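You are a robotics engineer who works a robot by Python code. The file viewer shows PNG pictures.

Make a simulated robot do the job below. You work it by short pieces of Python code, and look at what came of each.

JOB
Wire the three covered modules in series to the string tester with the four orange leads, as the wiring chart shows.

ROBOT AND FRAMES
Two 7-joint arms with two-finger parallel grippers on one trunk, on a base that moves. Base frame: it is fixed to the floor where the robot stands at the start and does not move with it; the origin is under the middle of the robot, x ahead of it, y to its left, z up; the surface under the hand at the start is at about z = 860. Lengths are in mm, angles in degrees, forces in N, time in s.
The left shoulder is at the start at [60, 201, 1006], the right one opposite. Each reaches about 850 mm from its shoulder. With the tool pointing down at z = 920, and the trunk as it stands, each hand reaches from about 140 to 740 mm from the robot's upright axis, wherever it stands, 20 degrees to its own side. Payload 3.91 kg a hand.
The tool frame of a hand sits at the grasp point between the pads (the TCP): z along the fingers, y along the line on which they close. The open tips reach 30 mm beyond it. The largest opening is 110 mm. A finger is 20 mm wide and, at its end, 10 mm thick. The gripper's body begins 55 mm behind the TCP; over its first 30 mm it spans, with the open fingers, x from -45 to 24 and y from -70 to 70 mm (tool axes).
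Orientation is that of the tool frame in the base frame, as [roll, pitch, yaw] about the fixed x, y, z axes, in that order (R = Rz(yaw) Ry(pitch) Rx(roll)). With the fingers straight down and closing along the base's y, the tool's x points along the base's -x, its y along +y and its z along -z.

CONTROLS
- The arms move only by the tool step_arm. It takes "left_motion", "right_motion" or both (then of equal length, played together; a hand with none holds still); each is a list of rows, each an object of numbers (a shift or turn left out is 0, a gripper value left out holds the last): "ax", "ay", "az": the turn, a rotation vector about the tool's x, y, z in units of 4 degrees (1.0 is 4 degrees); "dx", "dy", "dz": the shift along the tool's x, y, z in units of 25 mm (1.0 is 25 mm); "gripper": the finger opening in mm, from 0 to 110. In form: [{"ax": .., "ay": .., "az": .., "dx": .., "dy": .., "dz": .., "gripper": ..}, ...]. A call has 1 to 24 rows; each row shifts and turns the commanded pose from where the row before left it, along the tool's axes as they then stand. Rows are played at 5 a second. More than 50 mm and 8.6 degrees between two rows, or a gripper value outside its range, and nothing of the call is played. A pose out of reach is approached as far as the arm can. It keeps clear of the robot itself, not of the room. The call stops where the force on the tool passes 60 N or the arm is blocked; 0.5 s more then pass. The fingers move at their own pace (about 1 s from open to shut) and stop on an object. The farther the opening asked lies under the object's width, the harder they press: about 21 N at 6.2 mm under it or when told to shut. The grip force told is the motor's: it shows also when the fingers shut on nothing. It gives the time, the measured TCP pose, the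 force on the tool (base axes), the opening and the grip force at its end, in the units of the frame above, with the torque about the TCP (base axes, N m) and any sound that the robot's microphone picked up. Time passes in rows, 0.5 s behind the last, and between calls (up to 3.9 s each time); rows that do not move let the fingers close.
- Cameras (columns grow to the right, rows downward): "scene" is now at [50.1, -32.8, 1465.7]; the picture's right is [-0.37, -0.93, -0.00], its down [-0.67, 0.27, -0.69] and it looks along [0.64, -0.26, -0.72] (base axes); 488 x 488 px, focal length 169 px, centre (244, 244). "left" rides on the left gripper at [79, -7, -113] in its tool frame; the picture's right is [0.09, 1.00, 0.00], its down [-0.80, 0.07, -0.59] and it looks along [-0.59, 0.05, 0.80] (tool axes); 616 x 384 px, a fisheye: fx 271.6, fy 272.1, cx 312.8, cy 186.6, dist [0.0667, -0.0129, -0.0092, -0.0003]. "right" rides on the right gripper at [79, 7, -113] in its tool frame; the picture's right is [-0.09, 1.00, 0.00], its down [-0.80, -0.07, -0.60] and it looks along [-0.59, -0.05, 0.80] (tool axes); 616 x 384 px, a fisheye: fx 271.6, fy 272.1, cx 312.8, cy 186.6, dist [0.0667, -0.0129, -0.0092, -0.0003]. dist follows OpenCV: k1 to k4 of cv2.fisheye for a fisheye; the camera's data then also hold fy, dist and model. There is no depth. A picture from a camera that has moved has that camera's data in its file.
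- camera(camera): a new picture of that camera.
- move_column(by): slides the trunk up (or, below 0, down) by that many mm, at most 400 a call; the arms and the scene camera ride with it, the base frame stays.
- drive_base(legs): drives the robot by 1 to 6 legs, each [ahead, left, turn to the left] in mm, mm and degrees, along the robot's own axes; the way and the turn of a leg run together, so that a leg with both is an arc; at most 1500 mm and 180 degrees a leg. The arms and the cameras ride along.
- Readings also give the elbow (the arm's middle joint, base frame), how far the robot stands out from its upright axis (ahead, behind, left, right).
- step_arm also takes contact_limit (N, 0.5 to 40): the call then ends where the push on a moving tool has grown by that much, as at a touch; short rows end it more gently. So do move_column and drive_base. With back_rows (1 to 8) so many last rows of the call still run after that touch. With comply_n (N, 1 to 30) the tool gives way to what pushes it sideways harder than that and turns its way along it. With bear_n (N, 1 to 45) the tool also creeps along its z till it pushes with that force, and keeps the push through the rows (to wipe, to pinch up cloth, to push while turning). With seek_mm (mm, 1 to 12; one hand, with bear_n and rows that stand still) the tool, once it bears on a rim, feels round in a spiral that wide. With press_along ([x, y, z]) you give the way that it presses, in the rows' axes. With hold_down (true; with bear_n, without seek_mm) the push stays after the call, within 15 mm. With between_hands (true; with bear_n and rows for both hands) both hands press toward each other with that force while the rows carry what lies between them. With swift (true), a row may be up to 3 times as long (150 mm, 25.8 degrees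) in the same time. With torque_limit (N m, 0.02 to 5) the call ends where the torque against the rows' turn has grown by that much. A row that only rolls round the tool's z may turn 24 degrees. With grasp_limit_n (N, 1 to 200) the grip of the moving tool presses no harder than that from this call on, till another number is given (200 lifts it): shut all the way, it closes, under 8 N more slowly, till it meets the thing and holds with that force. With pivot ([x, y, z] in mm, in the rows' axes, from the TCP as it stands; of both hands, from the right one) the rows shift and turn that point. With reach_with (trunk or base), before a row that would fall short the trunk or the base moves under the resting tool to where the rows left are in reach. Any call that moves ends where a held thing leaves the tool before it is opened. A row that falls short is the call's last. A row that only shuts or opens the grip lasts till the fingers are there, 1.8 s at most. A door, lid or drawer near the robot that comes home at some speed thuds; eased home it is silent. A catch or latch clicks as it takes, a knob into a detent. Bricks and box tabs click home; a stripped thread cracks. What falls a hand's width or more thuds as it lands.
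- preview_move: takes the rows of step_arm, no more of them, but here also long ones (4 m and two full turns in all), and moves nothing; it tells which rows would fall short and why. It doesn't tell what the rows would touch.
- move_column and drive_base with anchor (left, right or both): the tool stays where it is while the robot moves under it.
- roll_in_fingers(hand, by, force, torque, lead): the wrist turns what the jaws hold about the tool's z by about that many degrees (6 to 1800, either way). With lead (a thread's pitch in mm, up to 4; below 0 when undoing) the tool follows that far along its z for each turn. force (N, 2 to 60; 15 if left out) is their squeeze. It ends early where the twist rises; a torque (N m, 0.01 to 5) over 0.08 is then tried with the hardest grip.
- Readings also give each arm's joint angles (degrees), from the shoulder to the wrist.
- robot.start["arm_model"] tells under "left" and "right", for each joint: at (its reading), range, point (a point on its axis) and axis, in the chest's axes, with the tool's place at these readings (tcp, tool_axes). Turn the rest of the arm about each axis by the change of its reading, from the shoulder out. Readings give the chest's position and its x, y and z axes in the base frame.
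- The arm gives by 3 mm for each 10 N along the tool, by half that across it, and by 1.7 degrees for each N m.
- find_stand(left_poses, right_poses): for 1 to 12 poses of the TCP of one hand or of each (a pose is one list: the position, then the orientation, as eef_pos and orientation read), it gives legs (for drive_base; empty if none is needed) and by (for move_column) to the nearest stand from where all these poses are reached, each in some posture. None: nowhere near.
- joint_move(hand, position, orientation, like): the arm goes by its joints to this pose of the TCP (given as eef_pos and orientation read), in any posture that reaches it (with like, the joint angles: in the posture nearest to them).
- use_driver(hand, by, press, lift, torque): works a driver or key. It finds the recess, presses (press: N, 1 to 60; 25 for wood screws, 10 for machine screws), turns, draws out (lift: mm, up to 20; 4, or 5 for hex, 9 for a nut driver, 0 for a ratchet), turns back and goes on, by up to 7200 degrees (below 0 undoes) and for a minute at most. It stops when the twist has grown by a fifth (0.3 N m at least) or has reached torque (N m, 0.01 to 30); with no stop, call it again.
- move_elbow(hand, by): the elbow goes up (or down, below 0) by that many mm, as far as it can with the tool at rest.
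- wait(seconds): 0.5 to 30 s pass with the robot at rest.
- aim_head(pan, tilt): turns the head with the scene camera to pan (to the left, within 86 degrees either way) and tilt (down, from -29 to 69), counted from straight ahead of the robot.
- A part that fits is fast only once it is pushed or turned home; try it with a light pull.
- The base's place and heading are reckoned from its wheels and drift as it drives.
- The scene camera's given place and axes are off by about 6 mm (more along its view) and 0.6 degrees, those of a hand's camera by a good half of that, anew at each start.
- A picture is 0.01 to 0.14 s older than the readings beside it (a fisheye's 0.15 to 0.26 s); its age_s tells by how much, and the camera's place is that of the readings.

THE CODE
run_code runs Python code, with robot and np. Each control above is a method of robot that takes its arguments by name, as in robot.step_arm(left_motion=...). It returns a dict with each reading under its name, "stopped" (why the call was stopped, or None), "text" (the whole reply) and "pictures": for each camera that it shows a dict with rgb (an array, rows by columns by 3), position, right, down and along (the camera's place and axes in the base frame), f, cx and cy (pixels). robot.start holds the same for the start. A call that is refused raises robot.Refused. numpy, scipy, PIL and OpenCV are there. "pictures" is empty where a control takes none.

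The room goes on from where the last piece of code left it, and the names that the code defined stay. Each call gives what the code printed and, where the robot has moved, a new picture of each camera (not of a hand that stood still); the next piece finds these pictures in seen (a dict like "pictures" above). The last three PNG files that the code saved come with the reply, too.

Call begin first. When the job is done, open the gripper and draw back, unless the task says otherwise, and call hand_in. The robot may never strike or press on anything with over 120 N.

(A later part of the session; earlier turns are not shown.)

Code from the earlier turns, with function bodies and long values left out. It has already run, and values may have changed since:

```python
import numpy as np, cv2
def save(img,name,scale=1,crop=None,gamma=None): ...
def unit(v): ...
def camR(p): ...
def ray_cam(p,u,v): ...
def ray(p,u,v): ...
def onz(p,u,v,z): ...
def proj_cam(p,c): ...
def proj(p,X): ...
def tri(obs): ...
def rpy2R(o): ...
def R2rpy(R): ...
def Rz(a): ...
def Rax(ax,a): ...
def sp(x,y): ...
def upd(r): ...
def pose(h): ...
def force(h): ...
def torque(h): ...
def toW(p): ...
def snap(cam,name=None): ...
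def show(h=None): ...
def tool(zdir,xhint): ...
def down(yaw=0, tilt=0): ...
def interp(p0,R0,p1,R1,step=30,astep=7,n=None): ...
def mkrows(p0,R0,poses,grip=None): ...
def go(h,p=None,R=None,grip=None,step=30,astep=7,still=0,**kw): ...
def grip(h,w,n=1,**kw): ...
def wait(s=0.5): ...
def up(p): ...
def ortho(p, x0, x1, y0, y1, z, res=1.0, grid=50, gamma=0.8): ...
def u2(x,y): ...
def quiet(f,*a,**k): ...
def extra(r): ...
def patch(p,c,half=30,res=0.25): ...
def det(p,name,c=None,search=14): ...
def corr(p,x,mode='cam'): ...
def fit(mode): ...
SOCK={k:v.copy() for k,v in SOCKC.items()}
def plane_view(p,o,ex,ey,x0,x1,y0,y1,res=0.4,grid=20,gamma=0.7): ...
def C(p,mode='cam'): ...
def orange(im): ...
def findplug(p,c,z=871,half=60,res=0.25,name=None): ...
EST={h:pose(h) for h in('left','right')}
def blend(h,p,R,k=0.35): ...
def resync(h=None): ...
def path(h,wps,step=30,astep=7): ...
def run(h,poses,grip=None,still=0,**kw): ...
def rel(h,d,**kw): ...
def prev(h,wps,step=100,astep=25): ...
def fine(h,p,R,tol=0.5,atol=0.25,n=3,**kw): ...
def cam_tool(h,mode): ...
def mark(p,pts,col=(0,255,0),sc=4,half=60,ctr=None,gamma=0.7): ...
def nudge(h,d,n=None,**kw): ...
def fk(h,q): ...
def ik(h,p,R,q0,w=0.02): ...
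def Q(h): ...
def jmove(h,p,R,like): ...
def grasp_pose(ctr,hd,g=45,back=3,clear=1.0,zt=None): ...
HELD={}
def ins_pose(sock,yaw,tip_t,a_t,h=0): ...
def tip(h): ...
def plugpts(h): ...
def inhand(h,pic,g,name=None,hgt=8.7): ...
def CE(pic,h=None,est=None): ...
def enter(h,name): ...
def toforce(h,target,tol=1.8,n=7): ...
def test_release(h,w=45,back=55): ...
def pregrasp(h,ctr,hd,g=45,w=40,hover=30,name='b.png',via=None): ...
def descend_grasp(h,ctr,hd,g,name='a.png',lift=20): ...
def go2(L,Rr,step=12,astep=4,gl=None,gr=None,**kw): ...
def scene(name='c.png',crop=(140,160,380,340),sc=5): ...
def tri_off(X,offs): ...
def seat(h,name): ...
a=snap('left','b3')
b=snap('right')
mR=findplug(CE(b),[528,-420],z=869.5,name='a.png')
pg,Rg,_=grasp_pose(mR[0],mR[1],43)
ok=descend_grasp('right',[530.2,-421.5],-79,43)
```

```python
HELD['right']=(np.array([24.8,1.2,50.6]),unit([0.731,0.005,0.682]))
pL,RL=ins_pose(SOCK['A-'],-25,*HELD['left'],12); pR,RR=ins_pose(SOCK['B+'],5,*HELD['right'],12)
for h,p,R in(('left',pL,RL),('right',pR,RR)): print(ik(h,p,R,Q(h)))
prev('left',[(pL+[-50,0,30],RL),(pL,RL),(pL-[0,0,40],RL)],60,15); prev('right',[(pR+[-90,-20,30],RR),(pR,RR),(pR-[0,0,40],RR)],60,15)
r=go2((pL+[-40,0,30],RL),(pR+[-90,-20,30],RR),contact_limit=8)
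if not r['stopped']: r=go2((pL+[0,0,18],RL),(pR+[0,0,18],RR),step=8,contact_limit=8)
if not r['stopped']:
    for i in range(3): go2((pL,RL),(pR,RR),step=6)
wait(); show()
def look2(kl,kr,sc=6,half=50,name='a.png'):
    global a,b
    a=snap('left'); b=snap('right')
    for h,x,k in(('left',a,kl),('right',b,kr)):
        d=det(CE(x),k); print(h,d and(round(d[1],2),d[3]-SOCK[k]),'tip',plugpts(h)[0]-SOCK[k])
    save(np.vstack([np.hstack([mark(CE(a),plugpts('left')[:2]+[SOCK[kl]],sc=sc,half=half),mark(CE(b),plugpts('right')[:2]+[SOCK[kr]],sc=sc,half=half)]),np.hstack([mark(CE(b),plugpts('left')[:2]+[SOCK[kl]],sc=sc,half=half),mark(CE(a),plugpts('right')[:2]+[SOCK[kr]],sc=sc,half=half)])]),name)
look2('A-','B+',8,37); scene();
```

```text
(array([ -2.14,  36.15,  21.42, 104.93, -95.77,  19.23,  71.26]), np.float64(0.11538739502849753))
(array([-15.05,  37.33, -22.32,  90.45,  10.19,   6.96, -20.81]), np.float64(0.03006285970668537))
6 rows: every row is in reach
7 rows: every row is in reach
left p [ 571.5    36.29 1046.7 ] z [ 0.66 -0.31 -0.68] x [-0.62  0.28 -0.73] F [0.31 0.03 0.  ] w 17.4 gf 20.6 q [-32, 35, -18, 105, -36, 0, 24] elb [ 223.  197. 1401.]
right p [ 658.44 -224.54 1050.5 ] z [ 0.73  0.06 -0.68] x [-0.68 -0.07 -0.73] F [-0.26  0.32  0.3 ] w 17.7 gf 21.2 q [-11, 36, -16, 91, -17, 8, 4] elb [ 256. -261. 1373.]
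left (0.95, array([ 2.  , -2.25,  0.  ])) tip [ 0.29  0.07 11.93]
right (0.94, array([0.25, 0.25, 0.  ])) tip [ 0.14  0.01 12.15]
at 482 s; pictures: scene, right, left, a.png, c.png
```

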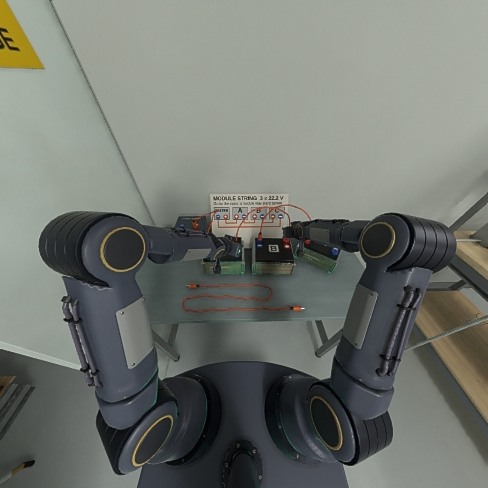

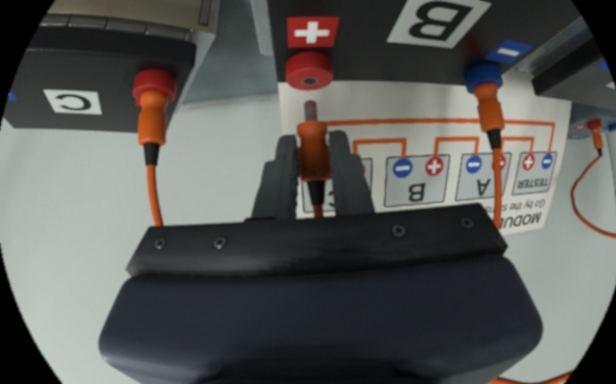

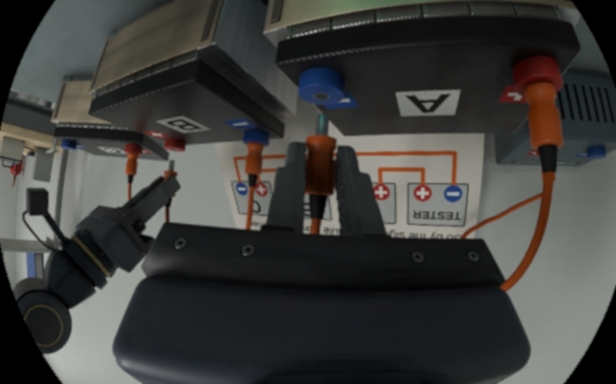

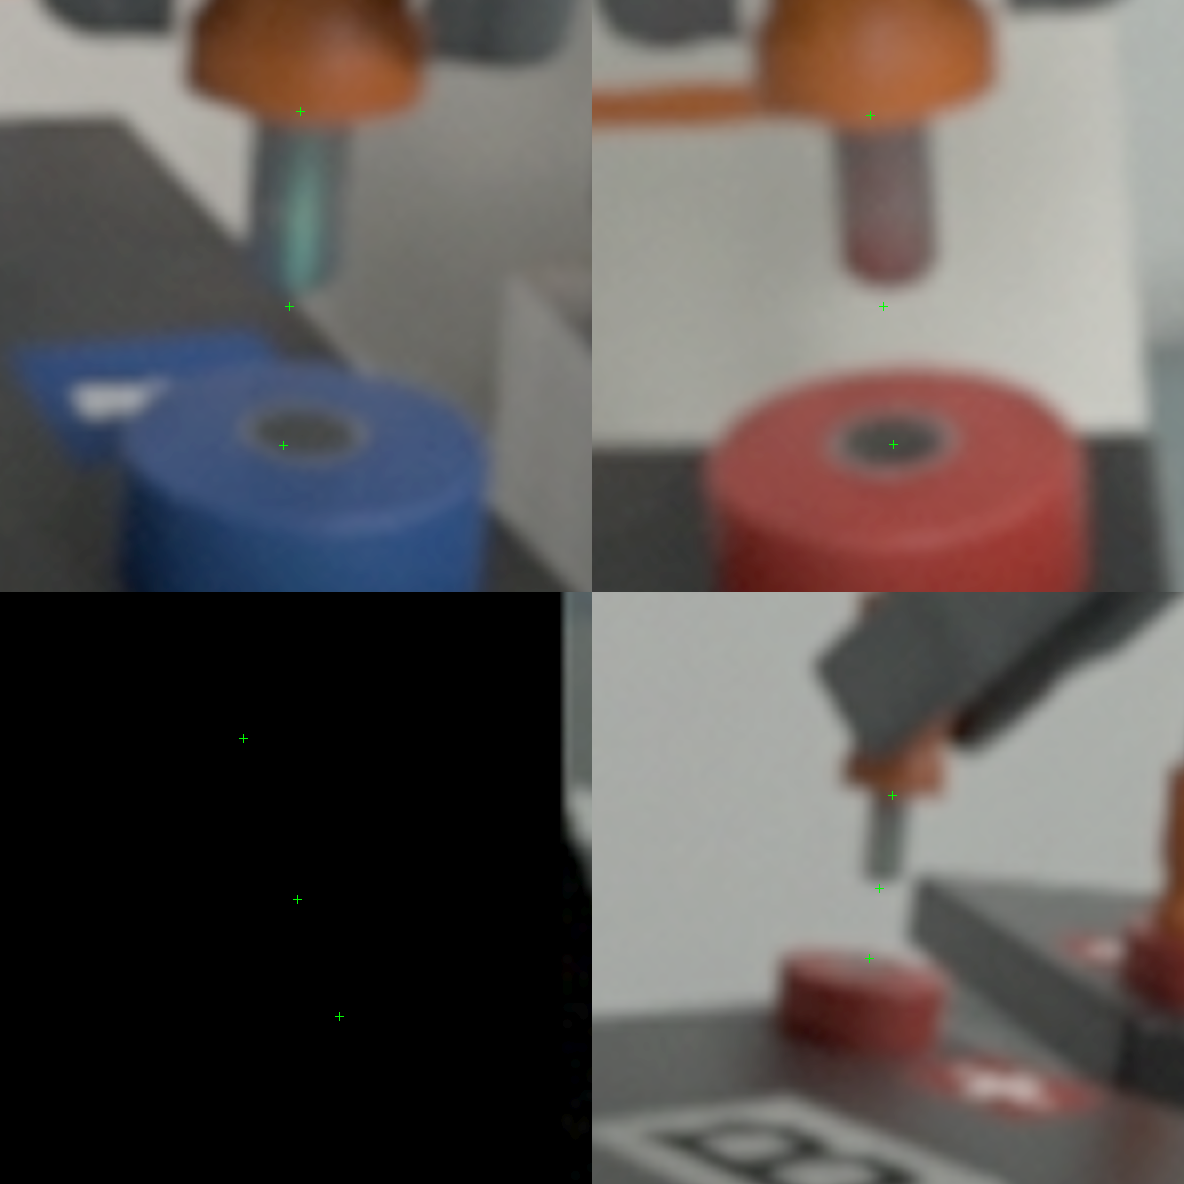

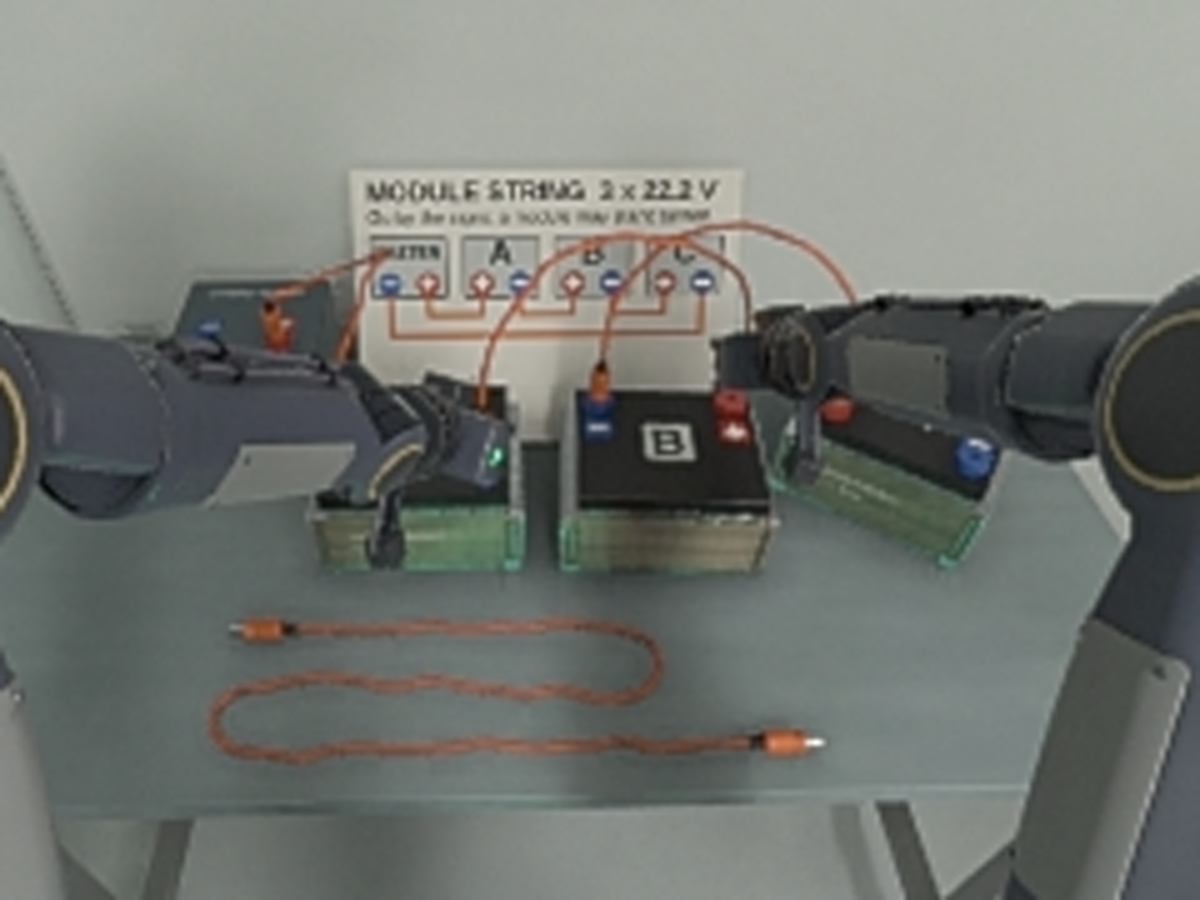

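```python
go2((EST['left'][0]+[0.3,-1.5,-6],None),(EST['right'][0]+[1.1,0.5,-6],None),step=2)
for h,k in(('left','A-'),('right','B+')):
    z=enter(h,k)
    if z<-4.5:
        print('snap',seat(h,k)); toforce(h,3)
look2('A-','B+',8,37); show()
```

```text
>> stopped in row 16 (left hand): the force on the tool changed by as much as was asked; the commanded pose now lies on the row's line, as far along as the tool got
entered [ 1.4  -0.52 -6.77] [-0.46  0.78 -0.9 ]
pushed [  2.37  -0.28 -12.68] [-5.75  5.2  17.5 ]
  >> heard: snap
pushed [  0.97  -0.75 -16.98] [-4.24  3.79 13.1 ]
snap True
F [0.47 1.64 3.7 ] tipz 967.6
  >> stopped in row 19 (right hand): the force on the tool changed by as much as was asked; the commanded pose now lies on the row's line, as far along as the tool got
entered [ 0.5   0.89 -8.79] [ 0.01  0.22 -1.3 ]
pushed [  1.76   0.76 -14.5 ] [-5.92 -1.47 15.7 ]
pushed [  2.09   0.78 -14.7 ] [-3.33 -2.6  15.1 ]
  >> heard: snap
pushed [  1.87   0.32 -18.41] [-5.18 -1.9  14.3 ]
snap True
F [ 0.8  -0.08  2.8 ] tipz 966.8
left (0.06, array([-7.25,  0.25,  0.  ])) tip [  0.94  -0.69 -16.99]
right (0.23, array([ 4.5 , 13.25,  0.  ])) tip [  2.02   0.39 -18.44]
left p [ 570.94   33.41 1017.5 ] z [ 0.67 -0.32 -0.67] x [-0.61  0.28 -0.74] F [-1.    0.76 -1.9 ] w 17.4 gf 21.0 q [-35, 40, -24, 107, -33, -7, 24] elb [ 240.  175. 1387.]
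right p [ 659.09 -223.8  1019.2 ] z [ 0.74  0.06 -0.67] x [-0.67 -0.06 -0.74] F [ 0.8  -0.08  2.8 ] w 17.7 gf 21.2 q [-10, 39, -17, 92, -17, 2, 4] elb [ 269. -257. 1360.]
at 511 s; pictures: scene, right, left, a.png
```

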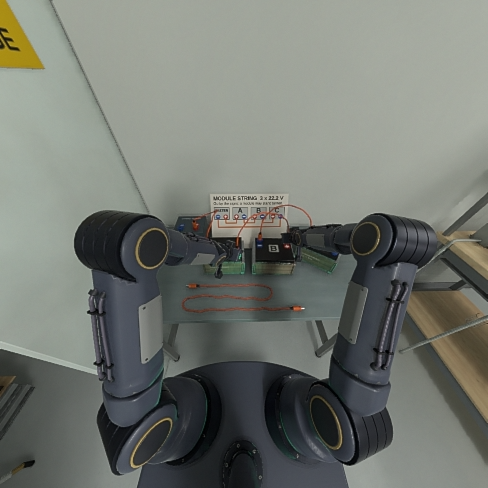

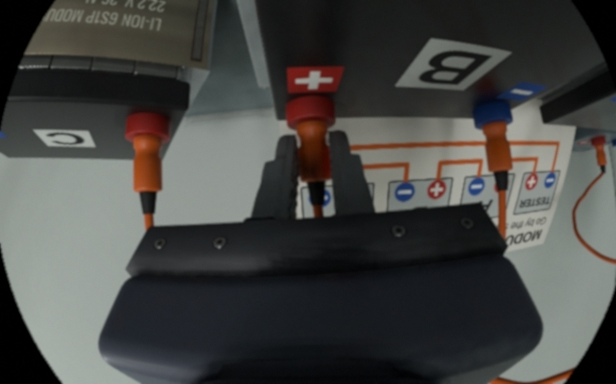

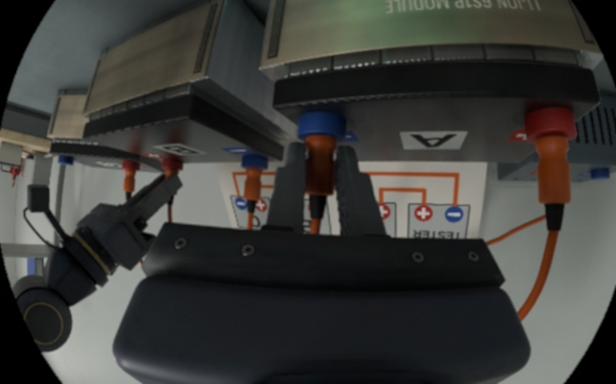

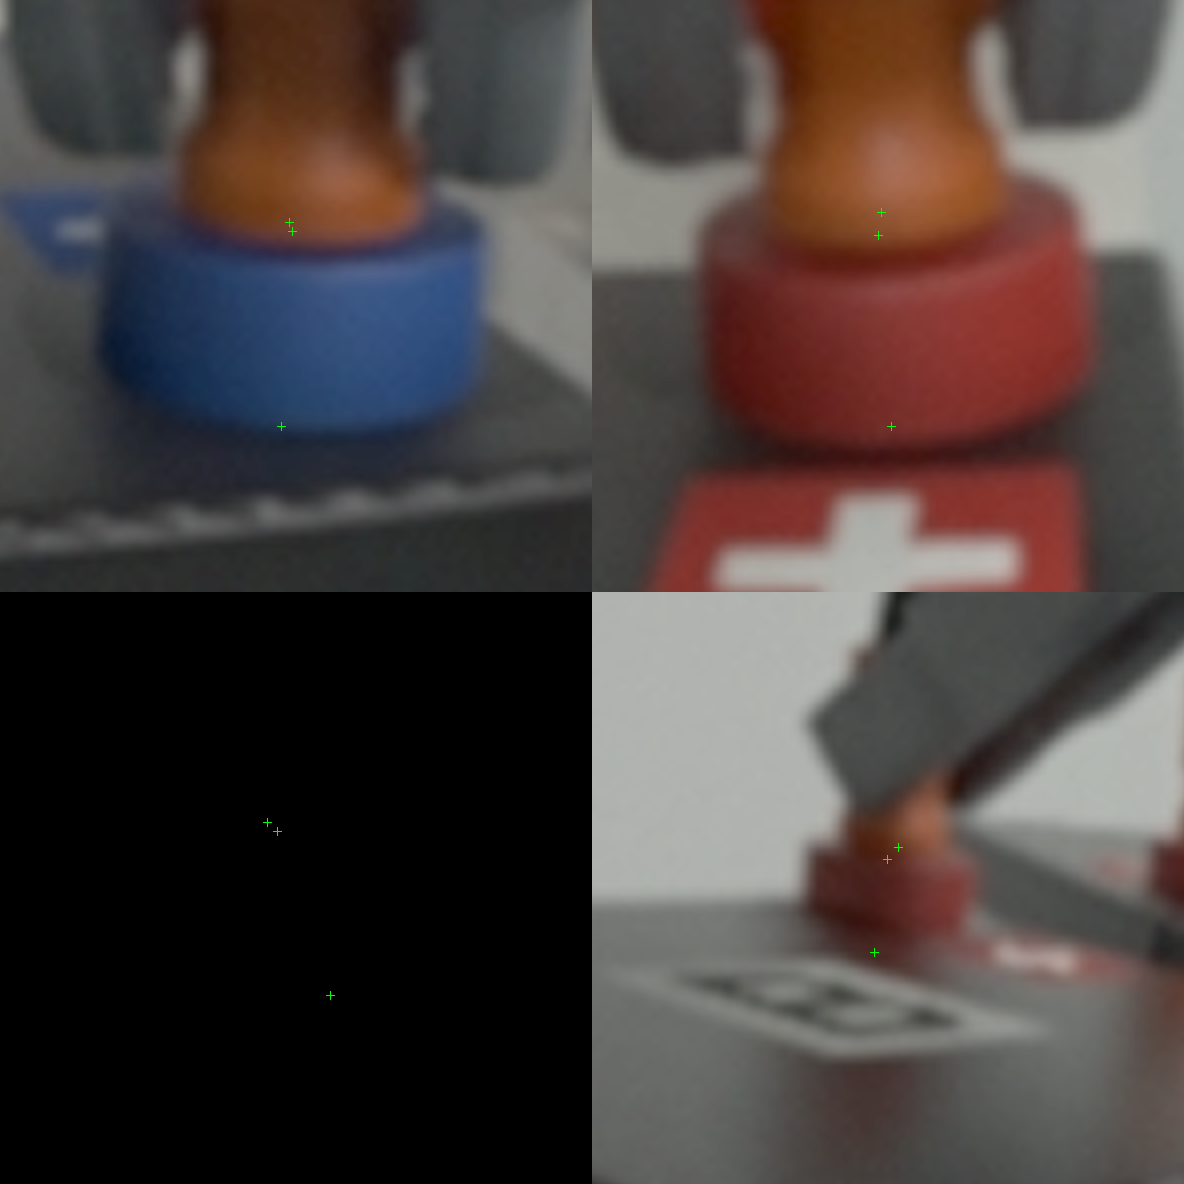

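```python
test_release('left'); test_release('right')
a=snap('left','i10'); b=snap('right','i10r')
save(np.hstack([mark(CE(a),[SOCK['A-'],SOCK['A-']+[0,0,35]],sc=6,half=50),mark(CE(b),[SOCK['B+'],SOCK['B+']+[0,0,35]],sc=6,half=50)]),'a.png')
go2(([480,70,1080],down(-30,25)),([510,-260,1090],down(10,25)),step=15)
go2(([410,190,1090],down(-40,0)),([410,-300,1090],down(30,0)),step=20); wait(); show(); scene();
```

```text
F [-2.4   0.45 -3.  ] tipz 967.6
F [-2.8  -0.61  9.7 ] tipz 967.6
F [-0.56 -0.47  2.4 ] tipz 967.6
left p [ 534.23   51.29 1052.5 ] z [ 0.67 -0.32 -0.67] x [-0.61  0.28 -0.74] F [0.42 0.52 0.7 ] w 44.8 gf 0.0 q [-38, 30, -25, 114, -34, -4, 22] elb [ 195.  201. 1413.]
F [-0.56 -1.68 -3.9 ] tipz 966.7
F [-4.27 -1.49 12.4 ] tipz 966.6
F [ 0.85 -1.15  3.  ] tipz 966.6
right p [ 619.15 -226.47 1054.5 ] z [ 0.73  0.06 -0.68] x [-0.68 -0.07 -0.73] F [ 0.28  0.35 -0.6 ] w 44.5 gf 0.1 q [-14, 31, -20, 100, -17, 4, 4] elb [ 226. -265. 1395.]
left p [ 408.27  190.04 1091.7 ] z [ 0.  0. -1.] x [-0.77  0.64  0.  ] F [0.14 0.17 0.2 ] w 44.8 gf 0.0 q [-12, 14, 0, 105, -22, 67, -18] elb [ 140.  300. 1418.]
right p [ 411.33 -298.14 1090.4 ] z [-0.01 -0.   -1.  ] x [-0.86 -0.5   0.01] F [-0.06 -0.36 -1.1 ] w 44.5 gf 0.0 q [-6, 11, -11, 102, -20, 67, -28] elb [ 124. -312. 1417.]
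at 540 s; pictures: scene, right, left, a.png, c.png
```

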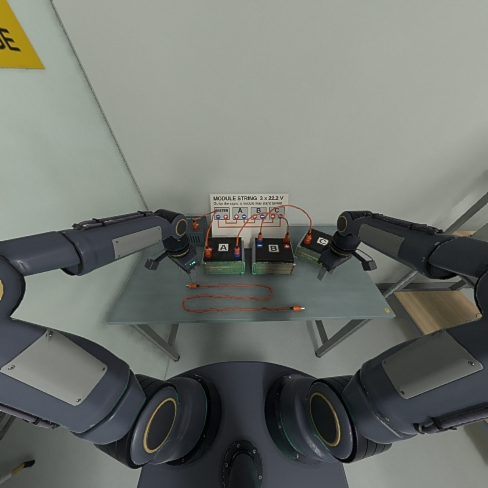

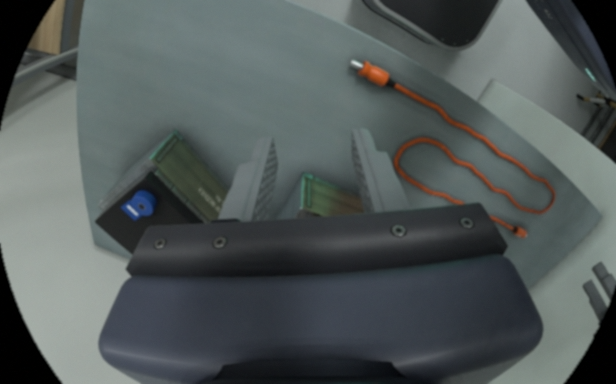

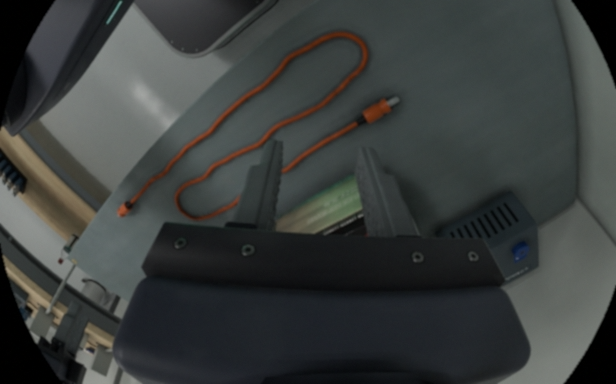

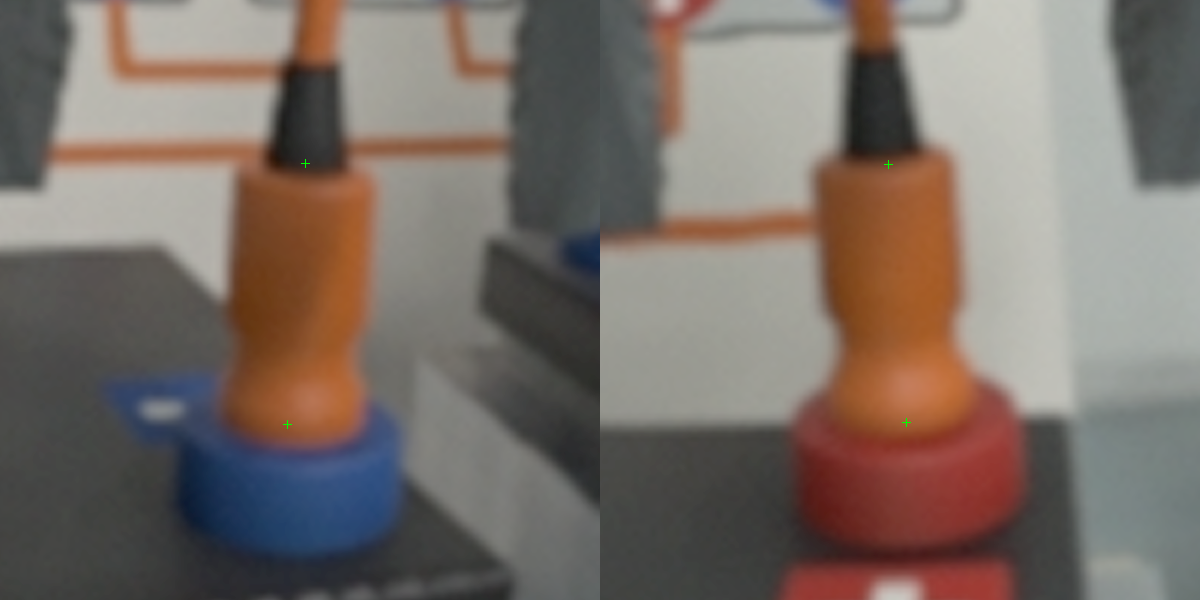

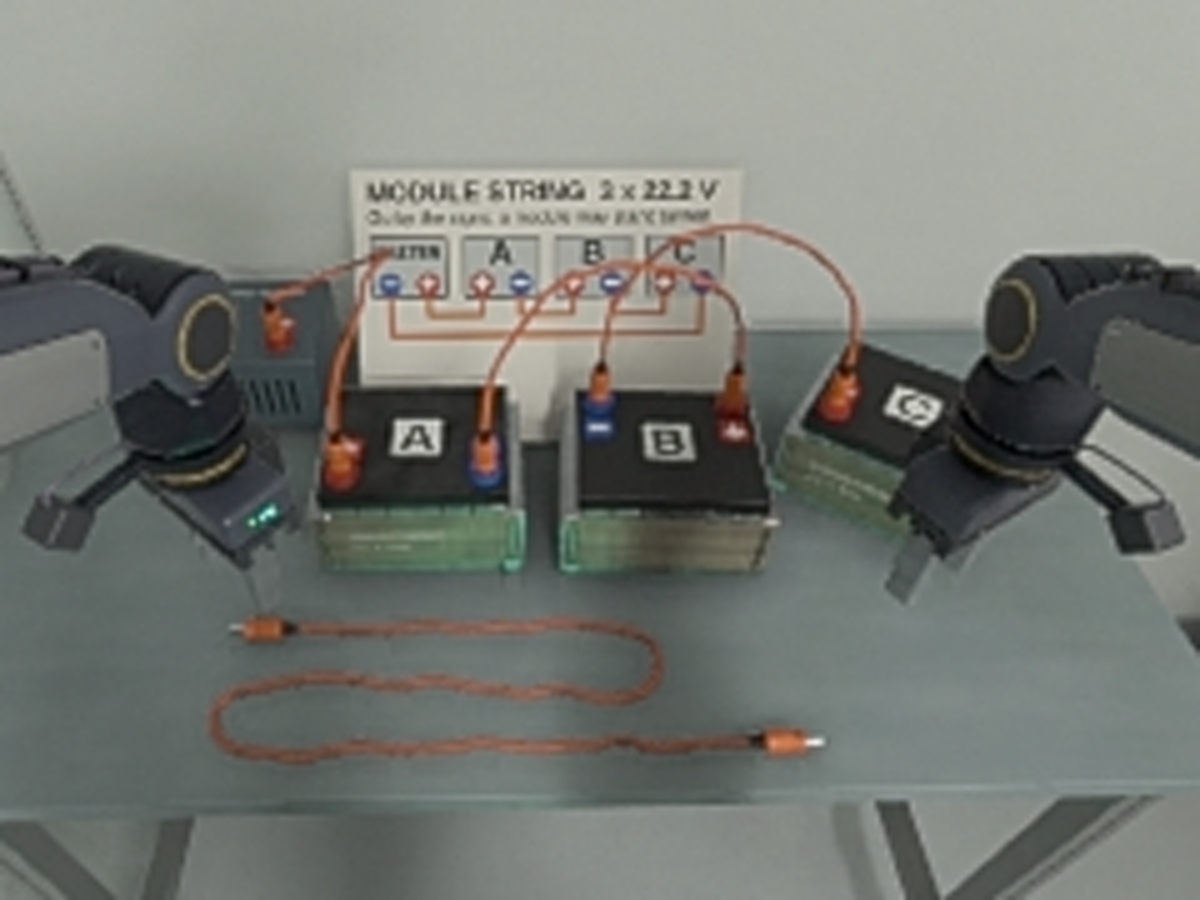

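```python
go2(([470,215,1010],down(-90,0)),([385,-220,1010],down(90,0)),step=20,gl=40,gr=40); wait(); show()
a=snap('left'); b=snap('right')
mL=findplug(CE(a),[491,230],z=869.5,name='a.png'); mR=findplug(CE(b),[375,-228],z=869.5,name='b.png')
pg,Rg,_=grasp_pose(mL[0],87,43); prev('left',[(pg+[0,0,110],Rg),(pg,Rg)],step=60,astep=15)
pg,Rg,_=grasp_pose(mR[0],mR[1],43); prev('right',[(pg+[0,0,110],Rg),(pg,Rg)],step=60,astep=15)
```

```text
left p [ 469.15  213.15 1010.7 ] z [-0.  0. -1.] x [-0.01  1.    0.  ] F [-0.07  0.41 -0.4 ] w 39.6 gf 0.2 q [0, 28, 5, 99, -27, 58, -70] elb [ 221.  301. 1386.]
right p [ 385.82 -220.02 1011.  ] z [-0.  0. -1.] x [-0. -1. -0.] F [-0.31 -1.02  0.2 ] w 39.7 gf 0.0 q [-5, 17, -2, 116, -25, 51, -70] elb [ 155. -305. 1415.]
plug ctr [489.19 230.93] heading 90.5 len 37.3 wid 19.3
plug ctr [ 377.08 -230.43] heading -90.1 len 37.5 wid 19.0
5 rows: every row is in reach
5 rows: every row is in reach
at 545 s; pictures: scene, right, left, a.png, b.png
```

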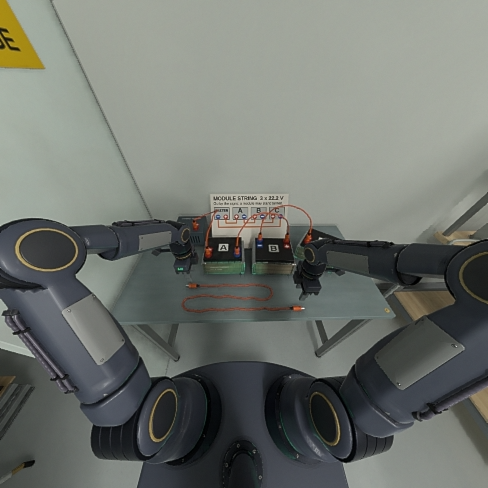

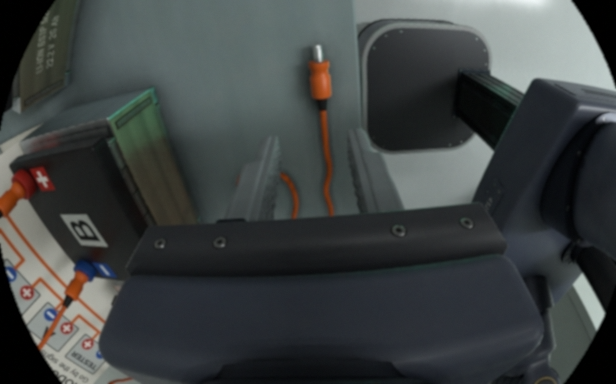

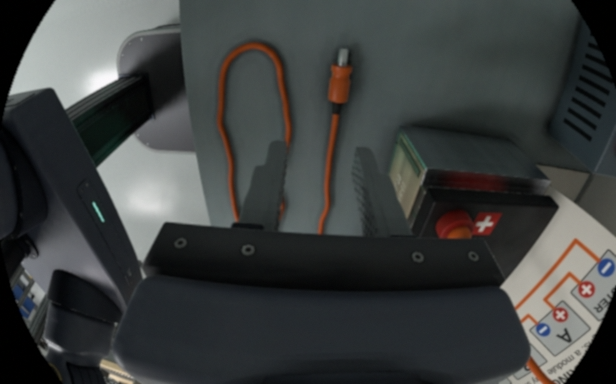

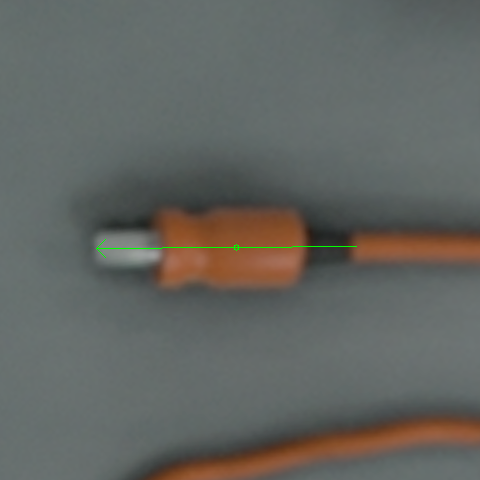

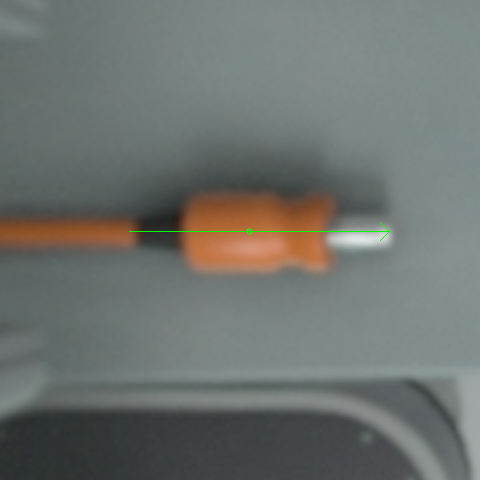

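```python
fp=pregrasp('left',mL[0],88,43,w=32)
if fp is not None and np.linalg.norm(fp[0][:2]-mL[0][:2])<6:
    ok=descend_grasp('left',(fp[0]+mL[0])/2,88.5,43)
```

```text
err [-0.9  -0.58  0.44] [-0.04  0.1   0.15]
left p [487.74 213.53 920.2 ] z [ 0.02  0.68 -0.73] x [0.03 0.73 0.68] F [-1.24 -0.89  0.2 ] w 32.1 gf 0.1 q [-21, 55, -10, 95, -59, 68, -35] elb [ 322.  171. 1318.]
plug ctr [488.41 234.27] heading 90.3 len 36.5 wid 19.0
  >> stopped in row 13 (left hand): the force on the tool changed by as much as was asked; the commanded pose now lies on the row's line, as far along as the tool got
touch at 0.5 True
left p [488.31 214.22 889.2 ] z [ 0.02  0.68 -0.73] x [0.02 0.73 0.68] F [ 0.54  1.23 -0.1 ] w 16.9 gf 21.0 q [-19, 59, -9, 94, -61, 66, -31] elb [ 334.  168. 1299.]
left p [488.27 214.54 909.5 ] z [ 0.02  0.68 -0.73] x [0.02 0.73 0.68] F [ 0.01  0.22 -1.3 ] w 16.9 gf 20.7 q [-20, 56, -9, 95, -60, 67, -33] elb [ 326.  173. 1310.]
front 24.8 rear -12.0 collar y 0.4 (w 17.2) boot y 0.0 (w 9.5) yaw 0.6
tip_t [25.   -0.55 50.75] a_t [ 0.73 -0.01  0.68]
at 560 s; pictures: scene, left, b.png, a.png
```

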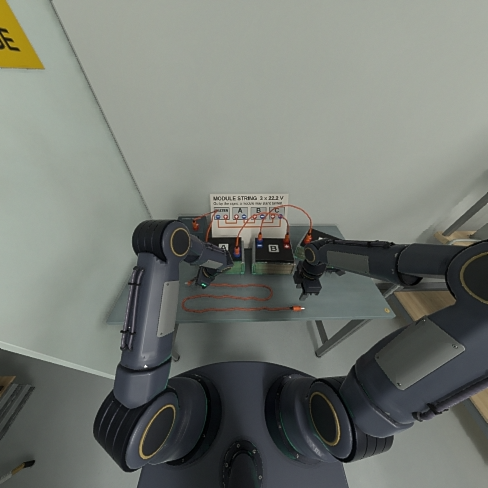

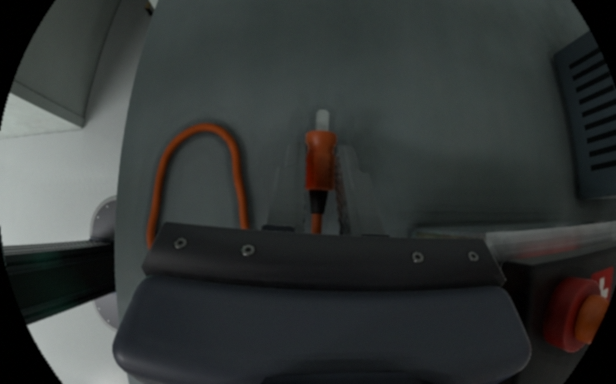

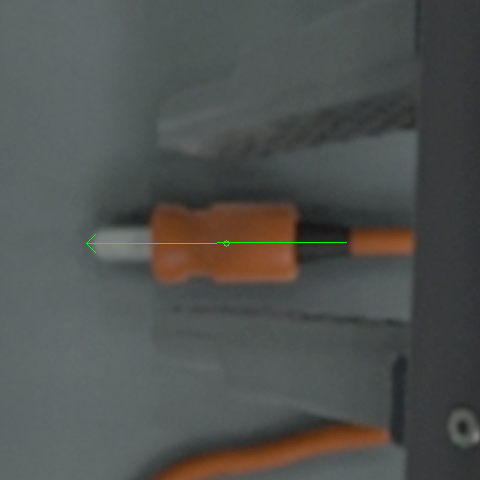

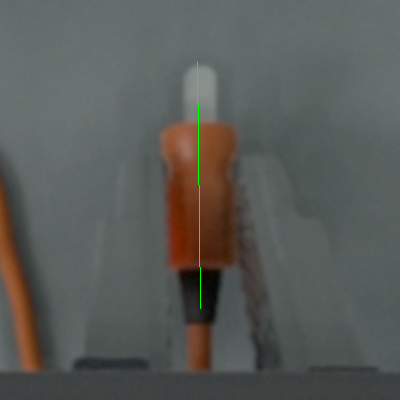

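```python
HELD['left']=(np.array([24.8,0.0,50.6]),unit([0.731,0.0,0.682]))
r=go('left',[480,250,950],down(-90,0),step=8,astep=4,contact_limit=6); show('left')
b=snap('right'); mR=findplug(CE(b),mR[0],z=869.5)
fp=pregrasp('right',mR[0],mR[1],43,w=34)
if fp is not None and np.linalg.norm(fp[0][:2]-mR[0][:2])<6:
    ok=descend_grasp('right',(fp[0]+mR[0])/2,fp[1],43)
scene();
```

```text
left p [481.46 251.73 946.9 ] z [ 0.   -0.01 -1.  ] x [-0.    1.   -0.01] F [-0.04 -1.12  0.2 ] w 16.9 gf 21.0 q [11, 35, 9, 99, -33, 50, -71] elb [ 248.  330. 1350.]
plug ctr [ 377.23 -230.17] heading -89.8 len 37.3 wid 19.3
err [-0.59 -1.22 -0.36] [ 0.02 -0.1  -0.02]
right p [ 376.64 -214.51  919.5 ] z [ 0.   -0.68 -0.73] x [ 0.   -0.73  0.68] F [ 0.03  0.67 -0.2 ] w 33.9 gf 0.1 q [-27, 48, -10, 117, -60, 63, -19] elb [ 283. -169. 1354.]
plug ctr [ 376.4  -233.58] heading -90.7 len 36.8 wid 19.3
  >> stopped in row 14 (right hand): the force on the tool changed by as much as was asked; the commanded pose now lies on the row's line, as far along as the tool got
touch at 0.4 True
right p [ 376.86 -215.73  890.  ] z [-0.01 -0.68 -0.73] x [-0.01 -0.73  0.68] F [ 0.36 -1.04  2.3 ] w 17.0 gf 21.5 q [-26, 54, -11, 116, -61, 60, -15] elb [ 302. -157. 1333.]
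right p [ 376.95 -212.51  909.8 ] z [-0.01 -0.68 -0.73] x [-0.01 -0.73  0.68] F [ 0.06  0.36 -0.7 ] w 17.0 gf 21.2 q [-27, 50, -10, 116, -60, 62, -18] elb [ 290. -163. 1348.]
front 24.5 rear -11.2 collar y -1.4 (w 16.8) boot y -0.2 (w 9.5) yaw -1.7
tip_t [24.82  1.93 50.57] a_t [0.73 0.03 0.68]
at 579 s; pictures: scene, right, left, b.png, a.png, c.png
```

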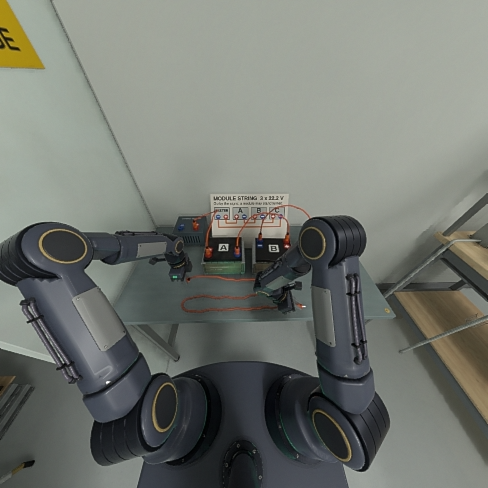

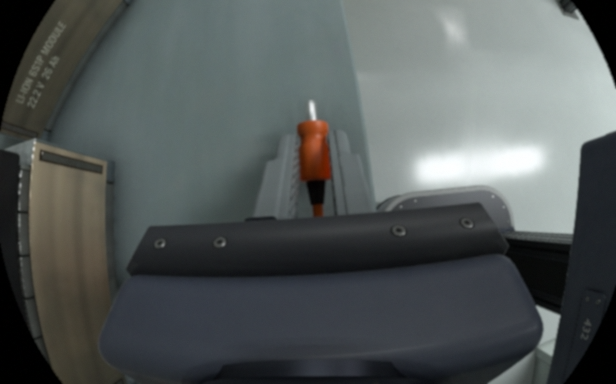

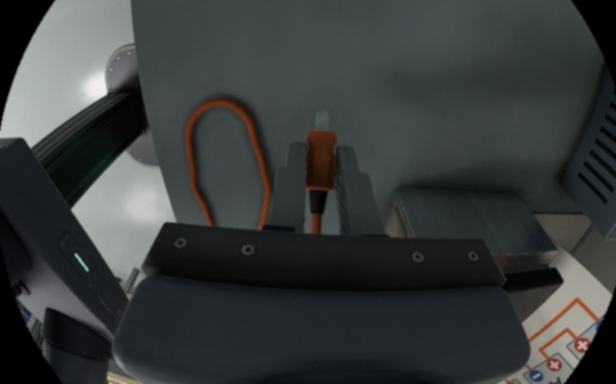

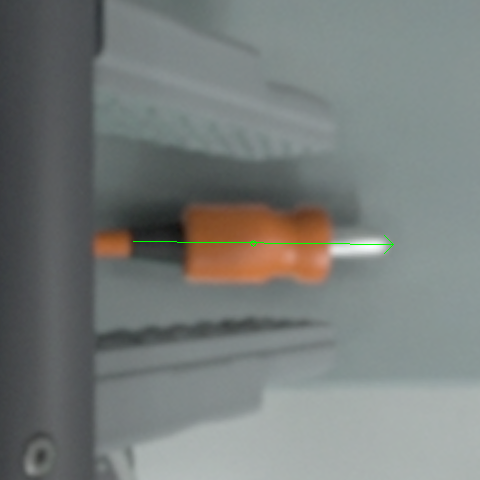

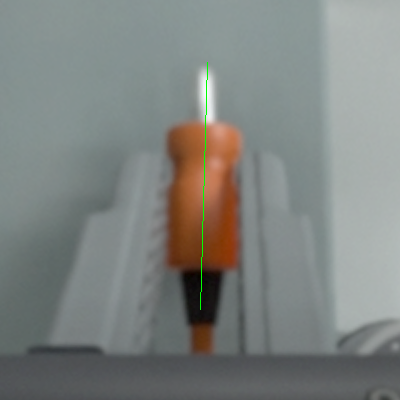

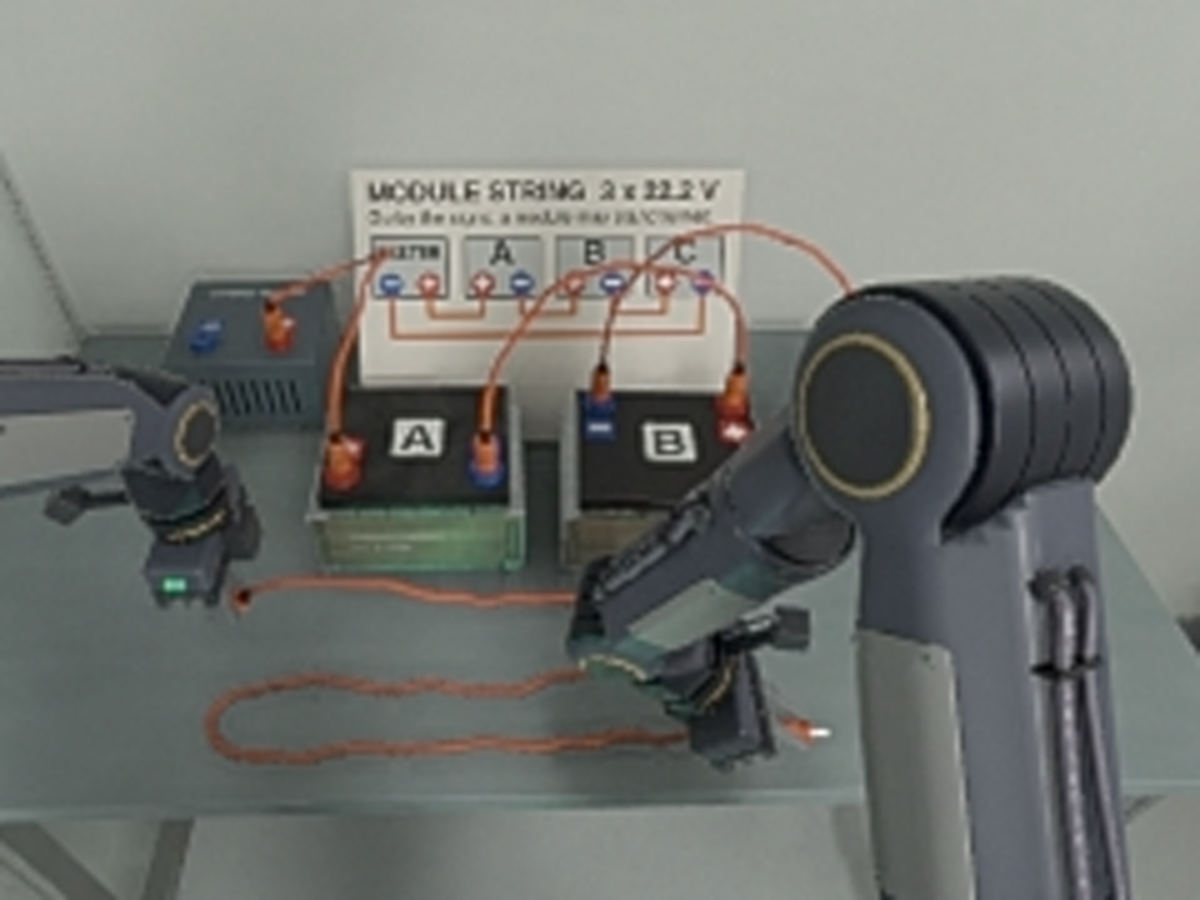

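```python
HELD['right']=(np.array([24.8,1.3,50.6]),unit([0.731,0.01,0.682]))
r=go2(([490,320,955],down(-90,0)),([410,-330,945],down(90,-10)),step=8,contact_limit=6)
if not r['stopped']: r=go2(([520,400,965],down(-85,0)),([450,-470,965],down(88,5)),step=8,contact_limit=6)
show(); scene(crop=(110,160,390,340),sc=4);
```

```text
left p [519.62 401.72 964.9 ] z [-0. -0. -1.] x [-0.09  1.    0.  ] F [ 0.3  -0.41 -1.  ] w 16.9 gf 20.8 q [26, 38, 9, 79, -28, 60, -90] elb [ 248.  377. 1325.]
right p [ 448.87 -470.46  966.1 ] z [-0.    0.08 -1.  ] x [-0.04 -1.   -0.08] F [-0.24  0.77 -0.2 ] w 17.0 gf 20.9 q [35, 31, 4, 83, -18, 59, -111] elb [ 201. -397. 1340.]
at 591 s; pictures: scene, right, left, c.png
```

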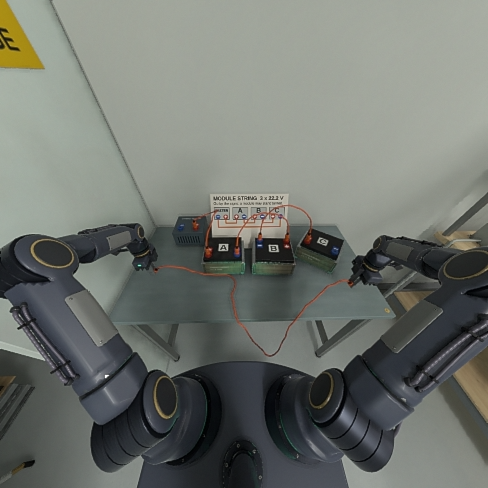

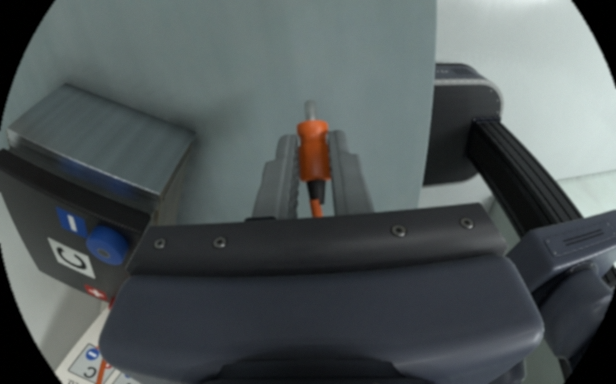

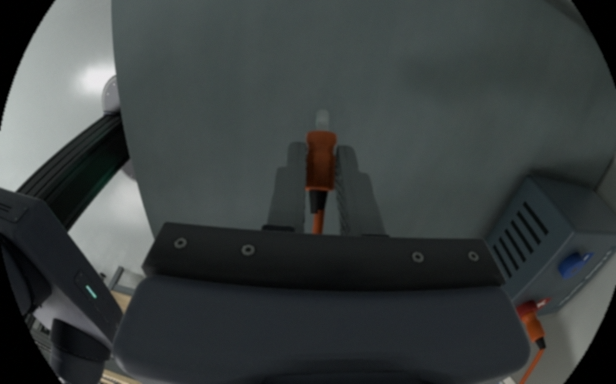

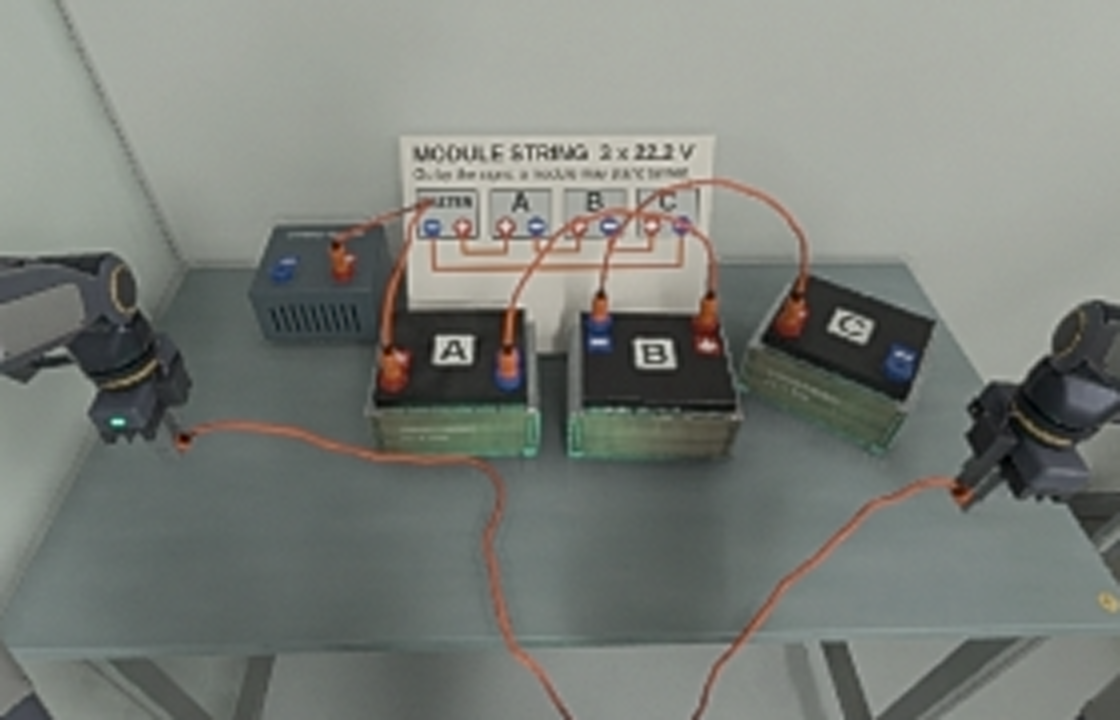

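```python
pL,RL=ins_pose(SOCK['T-'],-27,*HELD['left'],12); pR,RR=ins_pose(SOCK['C-'],45,*HELD['right'],12)
for h,p,R in(('left',pL,RL),('right',pR,RR)):
    q,e=ik(h,p,R,Q(h)); print(q,e,[x.round() for x in fk(h,q)[2][3:6]])
prev('left',[([620,385,1040],down(-50,20)),(pL+[0,0,25],RL),(pL-[0,0,40],RL)],60,15); prev('right',[([490,-480,1050],down(65,30)),(pR+[0,0,25],RR),(pR-[0,0,40],RR)],60,15)
r=go2(([620,385,1040],down(-50,20)),([490,-480,1050],down(65,30)),step=8,contact_limit=6)
show(); scene(crop=(110,160,390,370),sc=4);
```

```text
[ 23.31  62.26  21.74  31.83  -3.1   49.31 -52.66] 0.01846672669277685 [array([ 338.,  366., 1210.]), array([ 436.,  384., 1199.]), array([ 643.,  422., 1176.])]
[ 46.34  40.06  19.59  62.32  19.66  61.44 -91.43] 0.006548998801935506 [array([ 210., -438., 1293.]), array([ 296., -476., 1260.]), array([ 478., -558., 1189.])]
8 rows: every row is in reach
7 rows: every row is in reach
left p [ 620.25  385.17 1039.9 ] z [ 0.22 -0.26 -0.94] x [-0.6   0.72 -0.34] F [-0.93  0.35 -1.1 ] w 16.9 gf 20.6 q [25, 44, 12, 54, -9, 69, -67] elb [ 273.  377. 1298.]
right p [ 490.89 -480.9  1049.6 ] z [ 0.21  0.45 -0.87] x [-0.36 -0.79 -0.5 ] F [ 0.93  0.86 -0.4 ] w 17.0 gf 20.5 q [44, 33, 11, 65, 8, 77, -105] elb [ 187. -422. 1329.]
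at 597 s; pictures: scene, right, left, c.png
```

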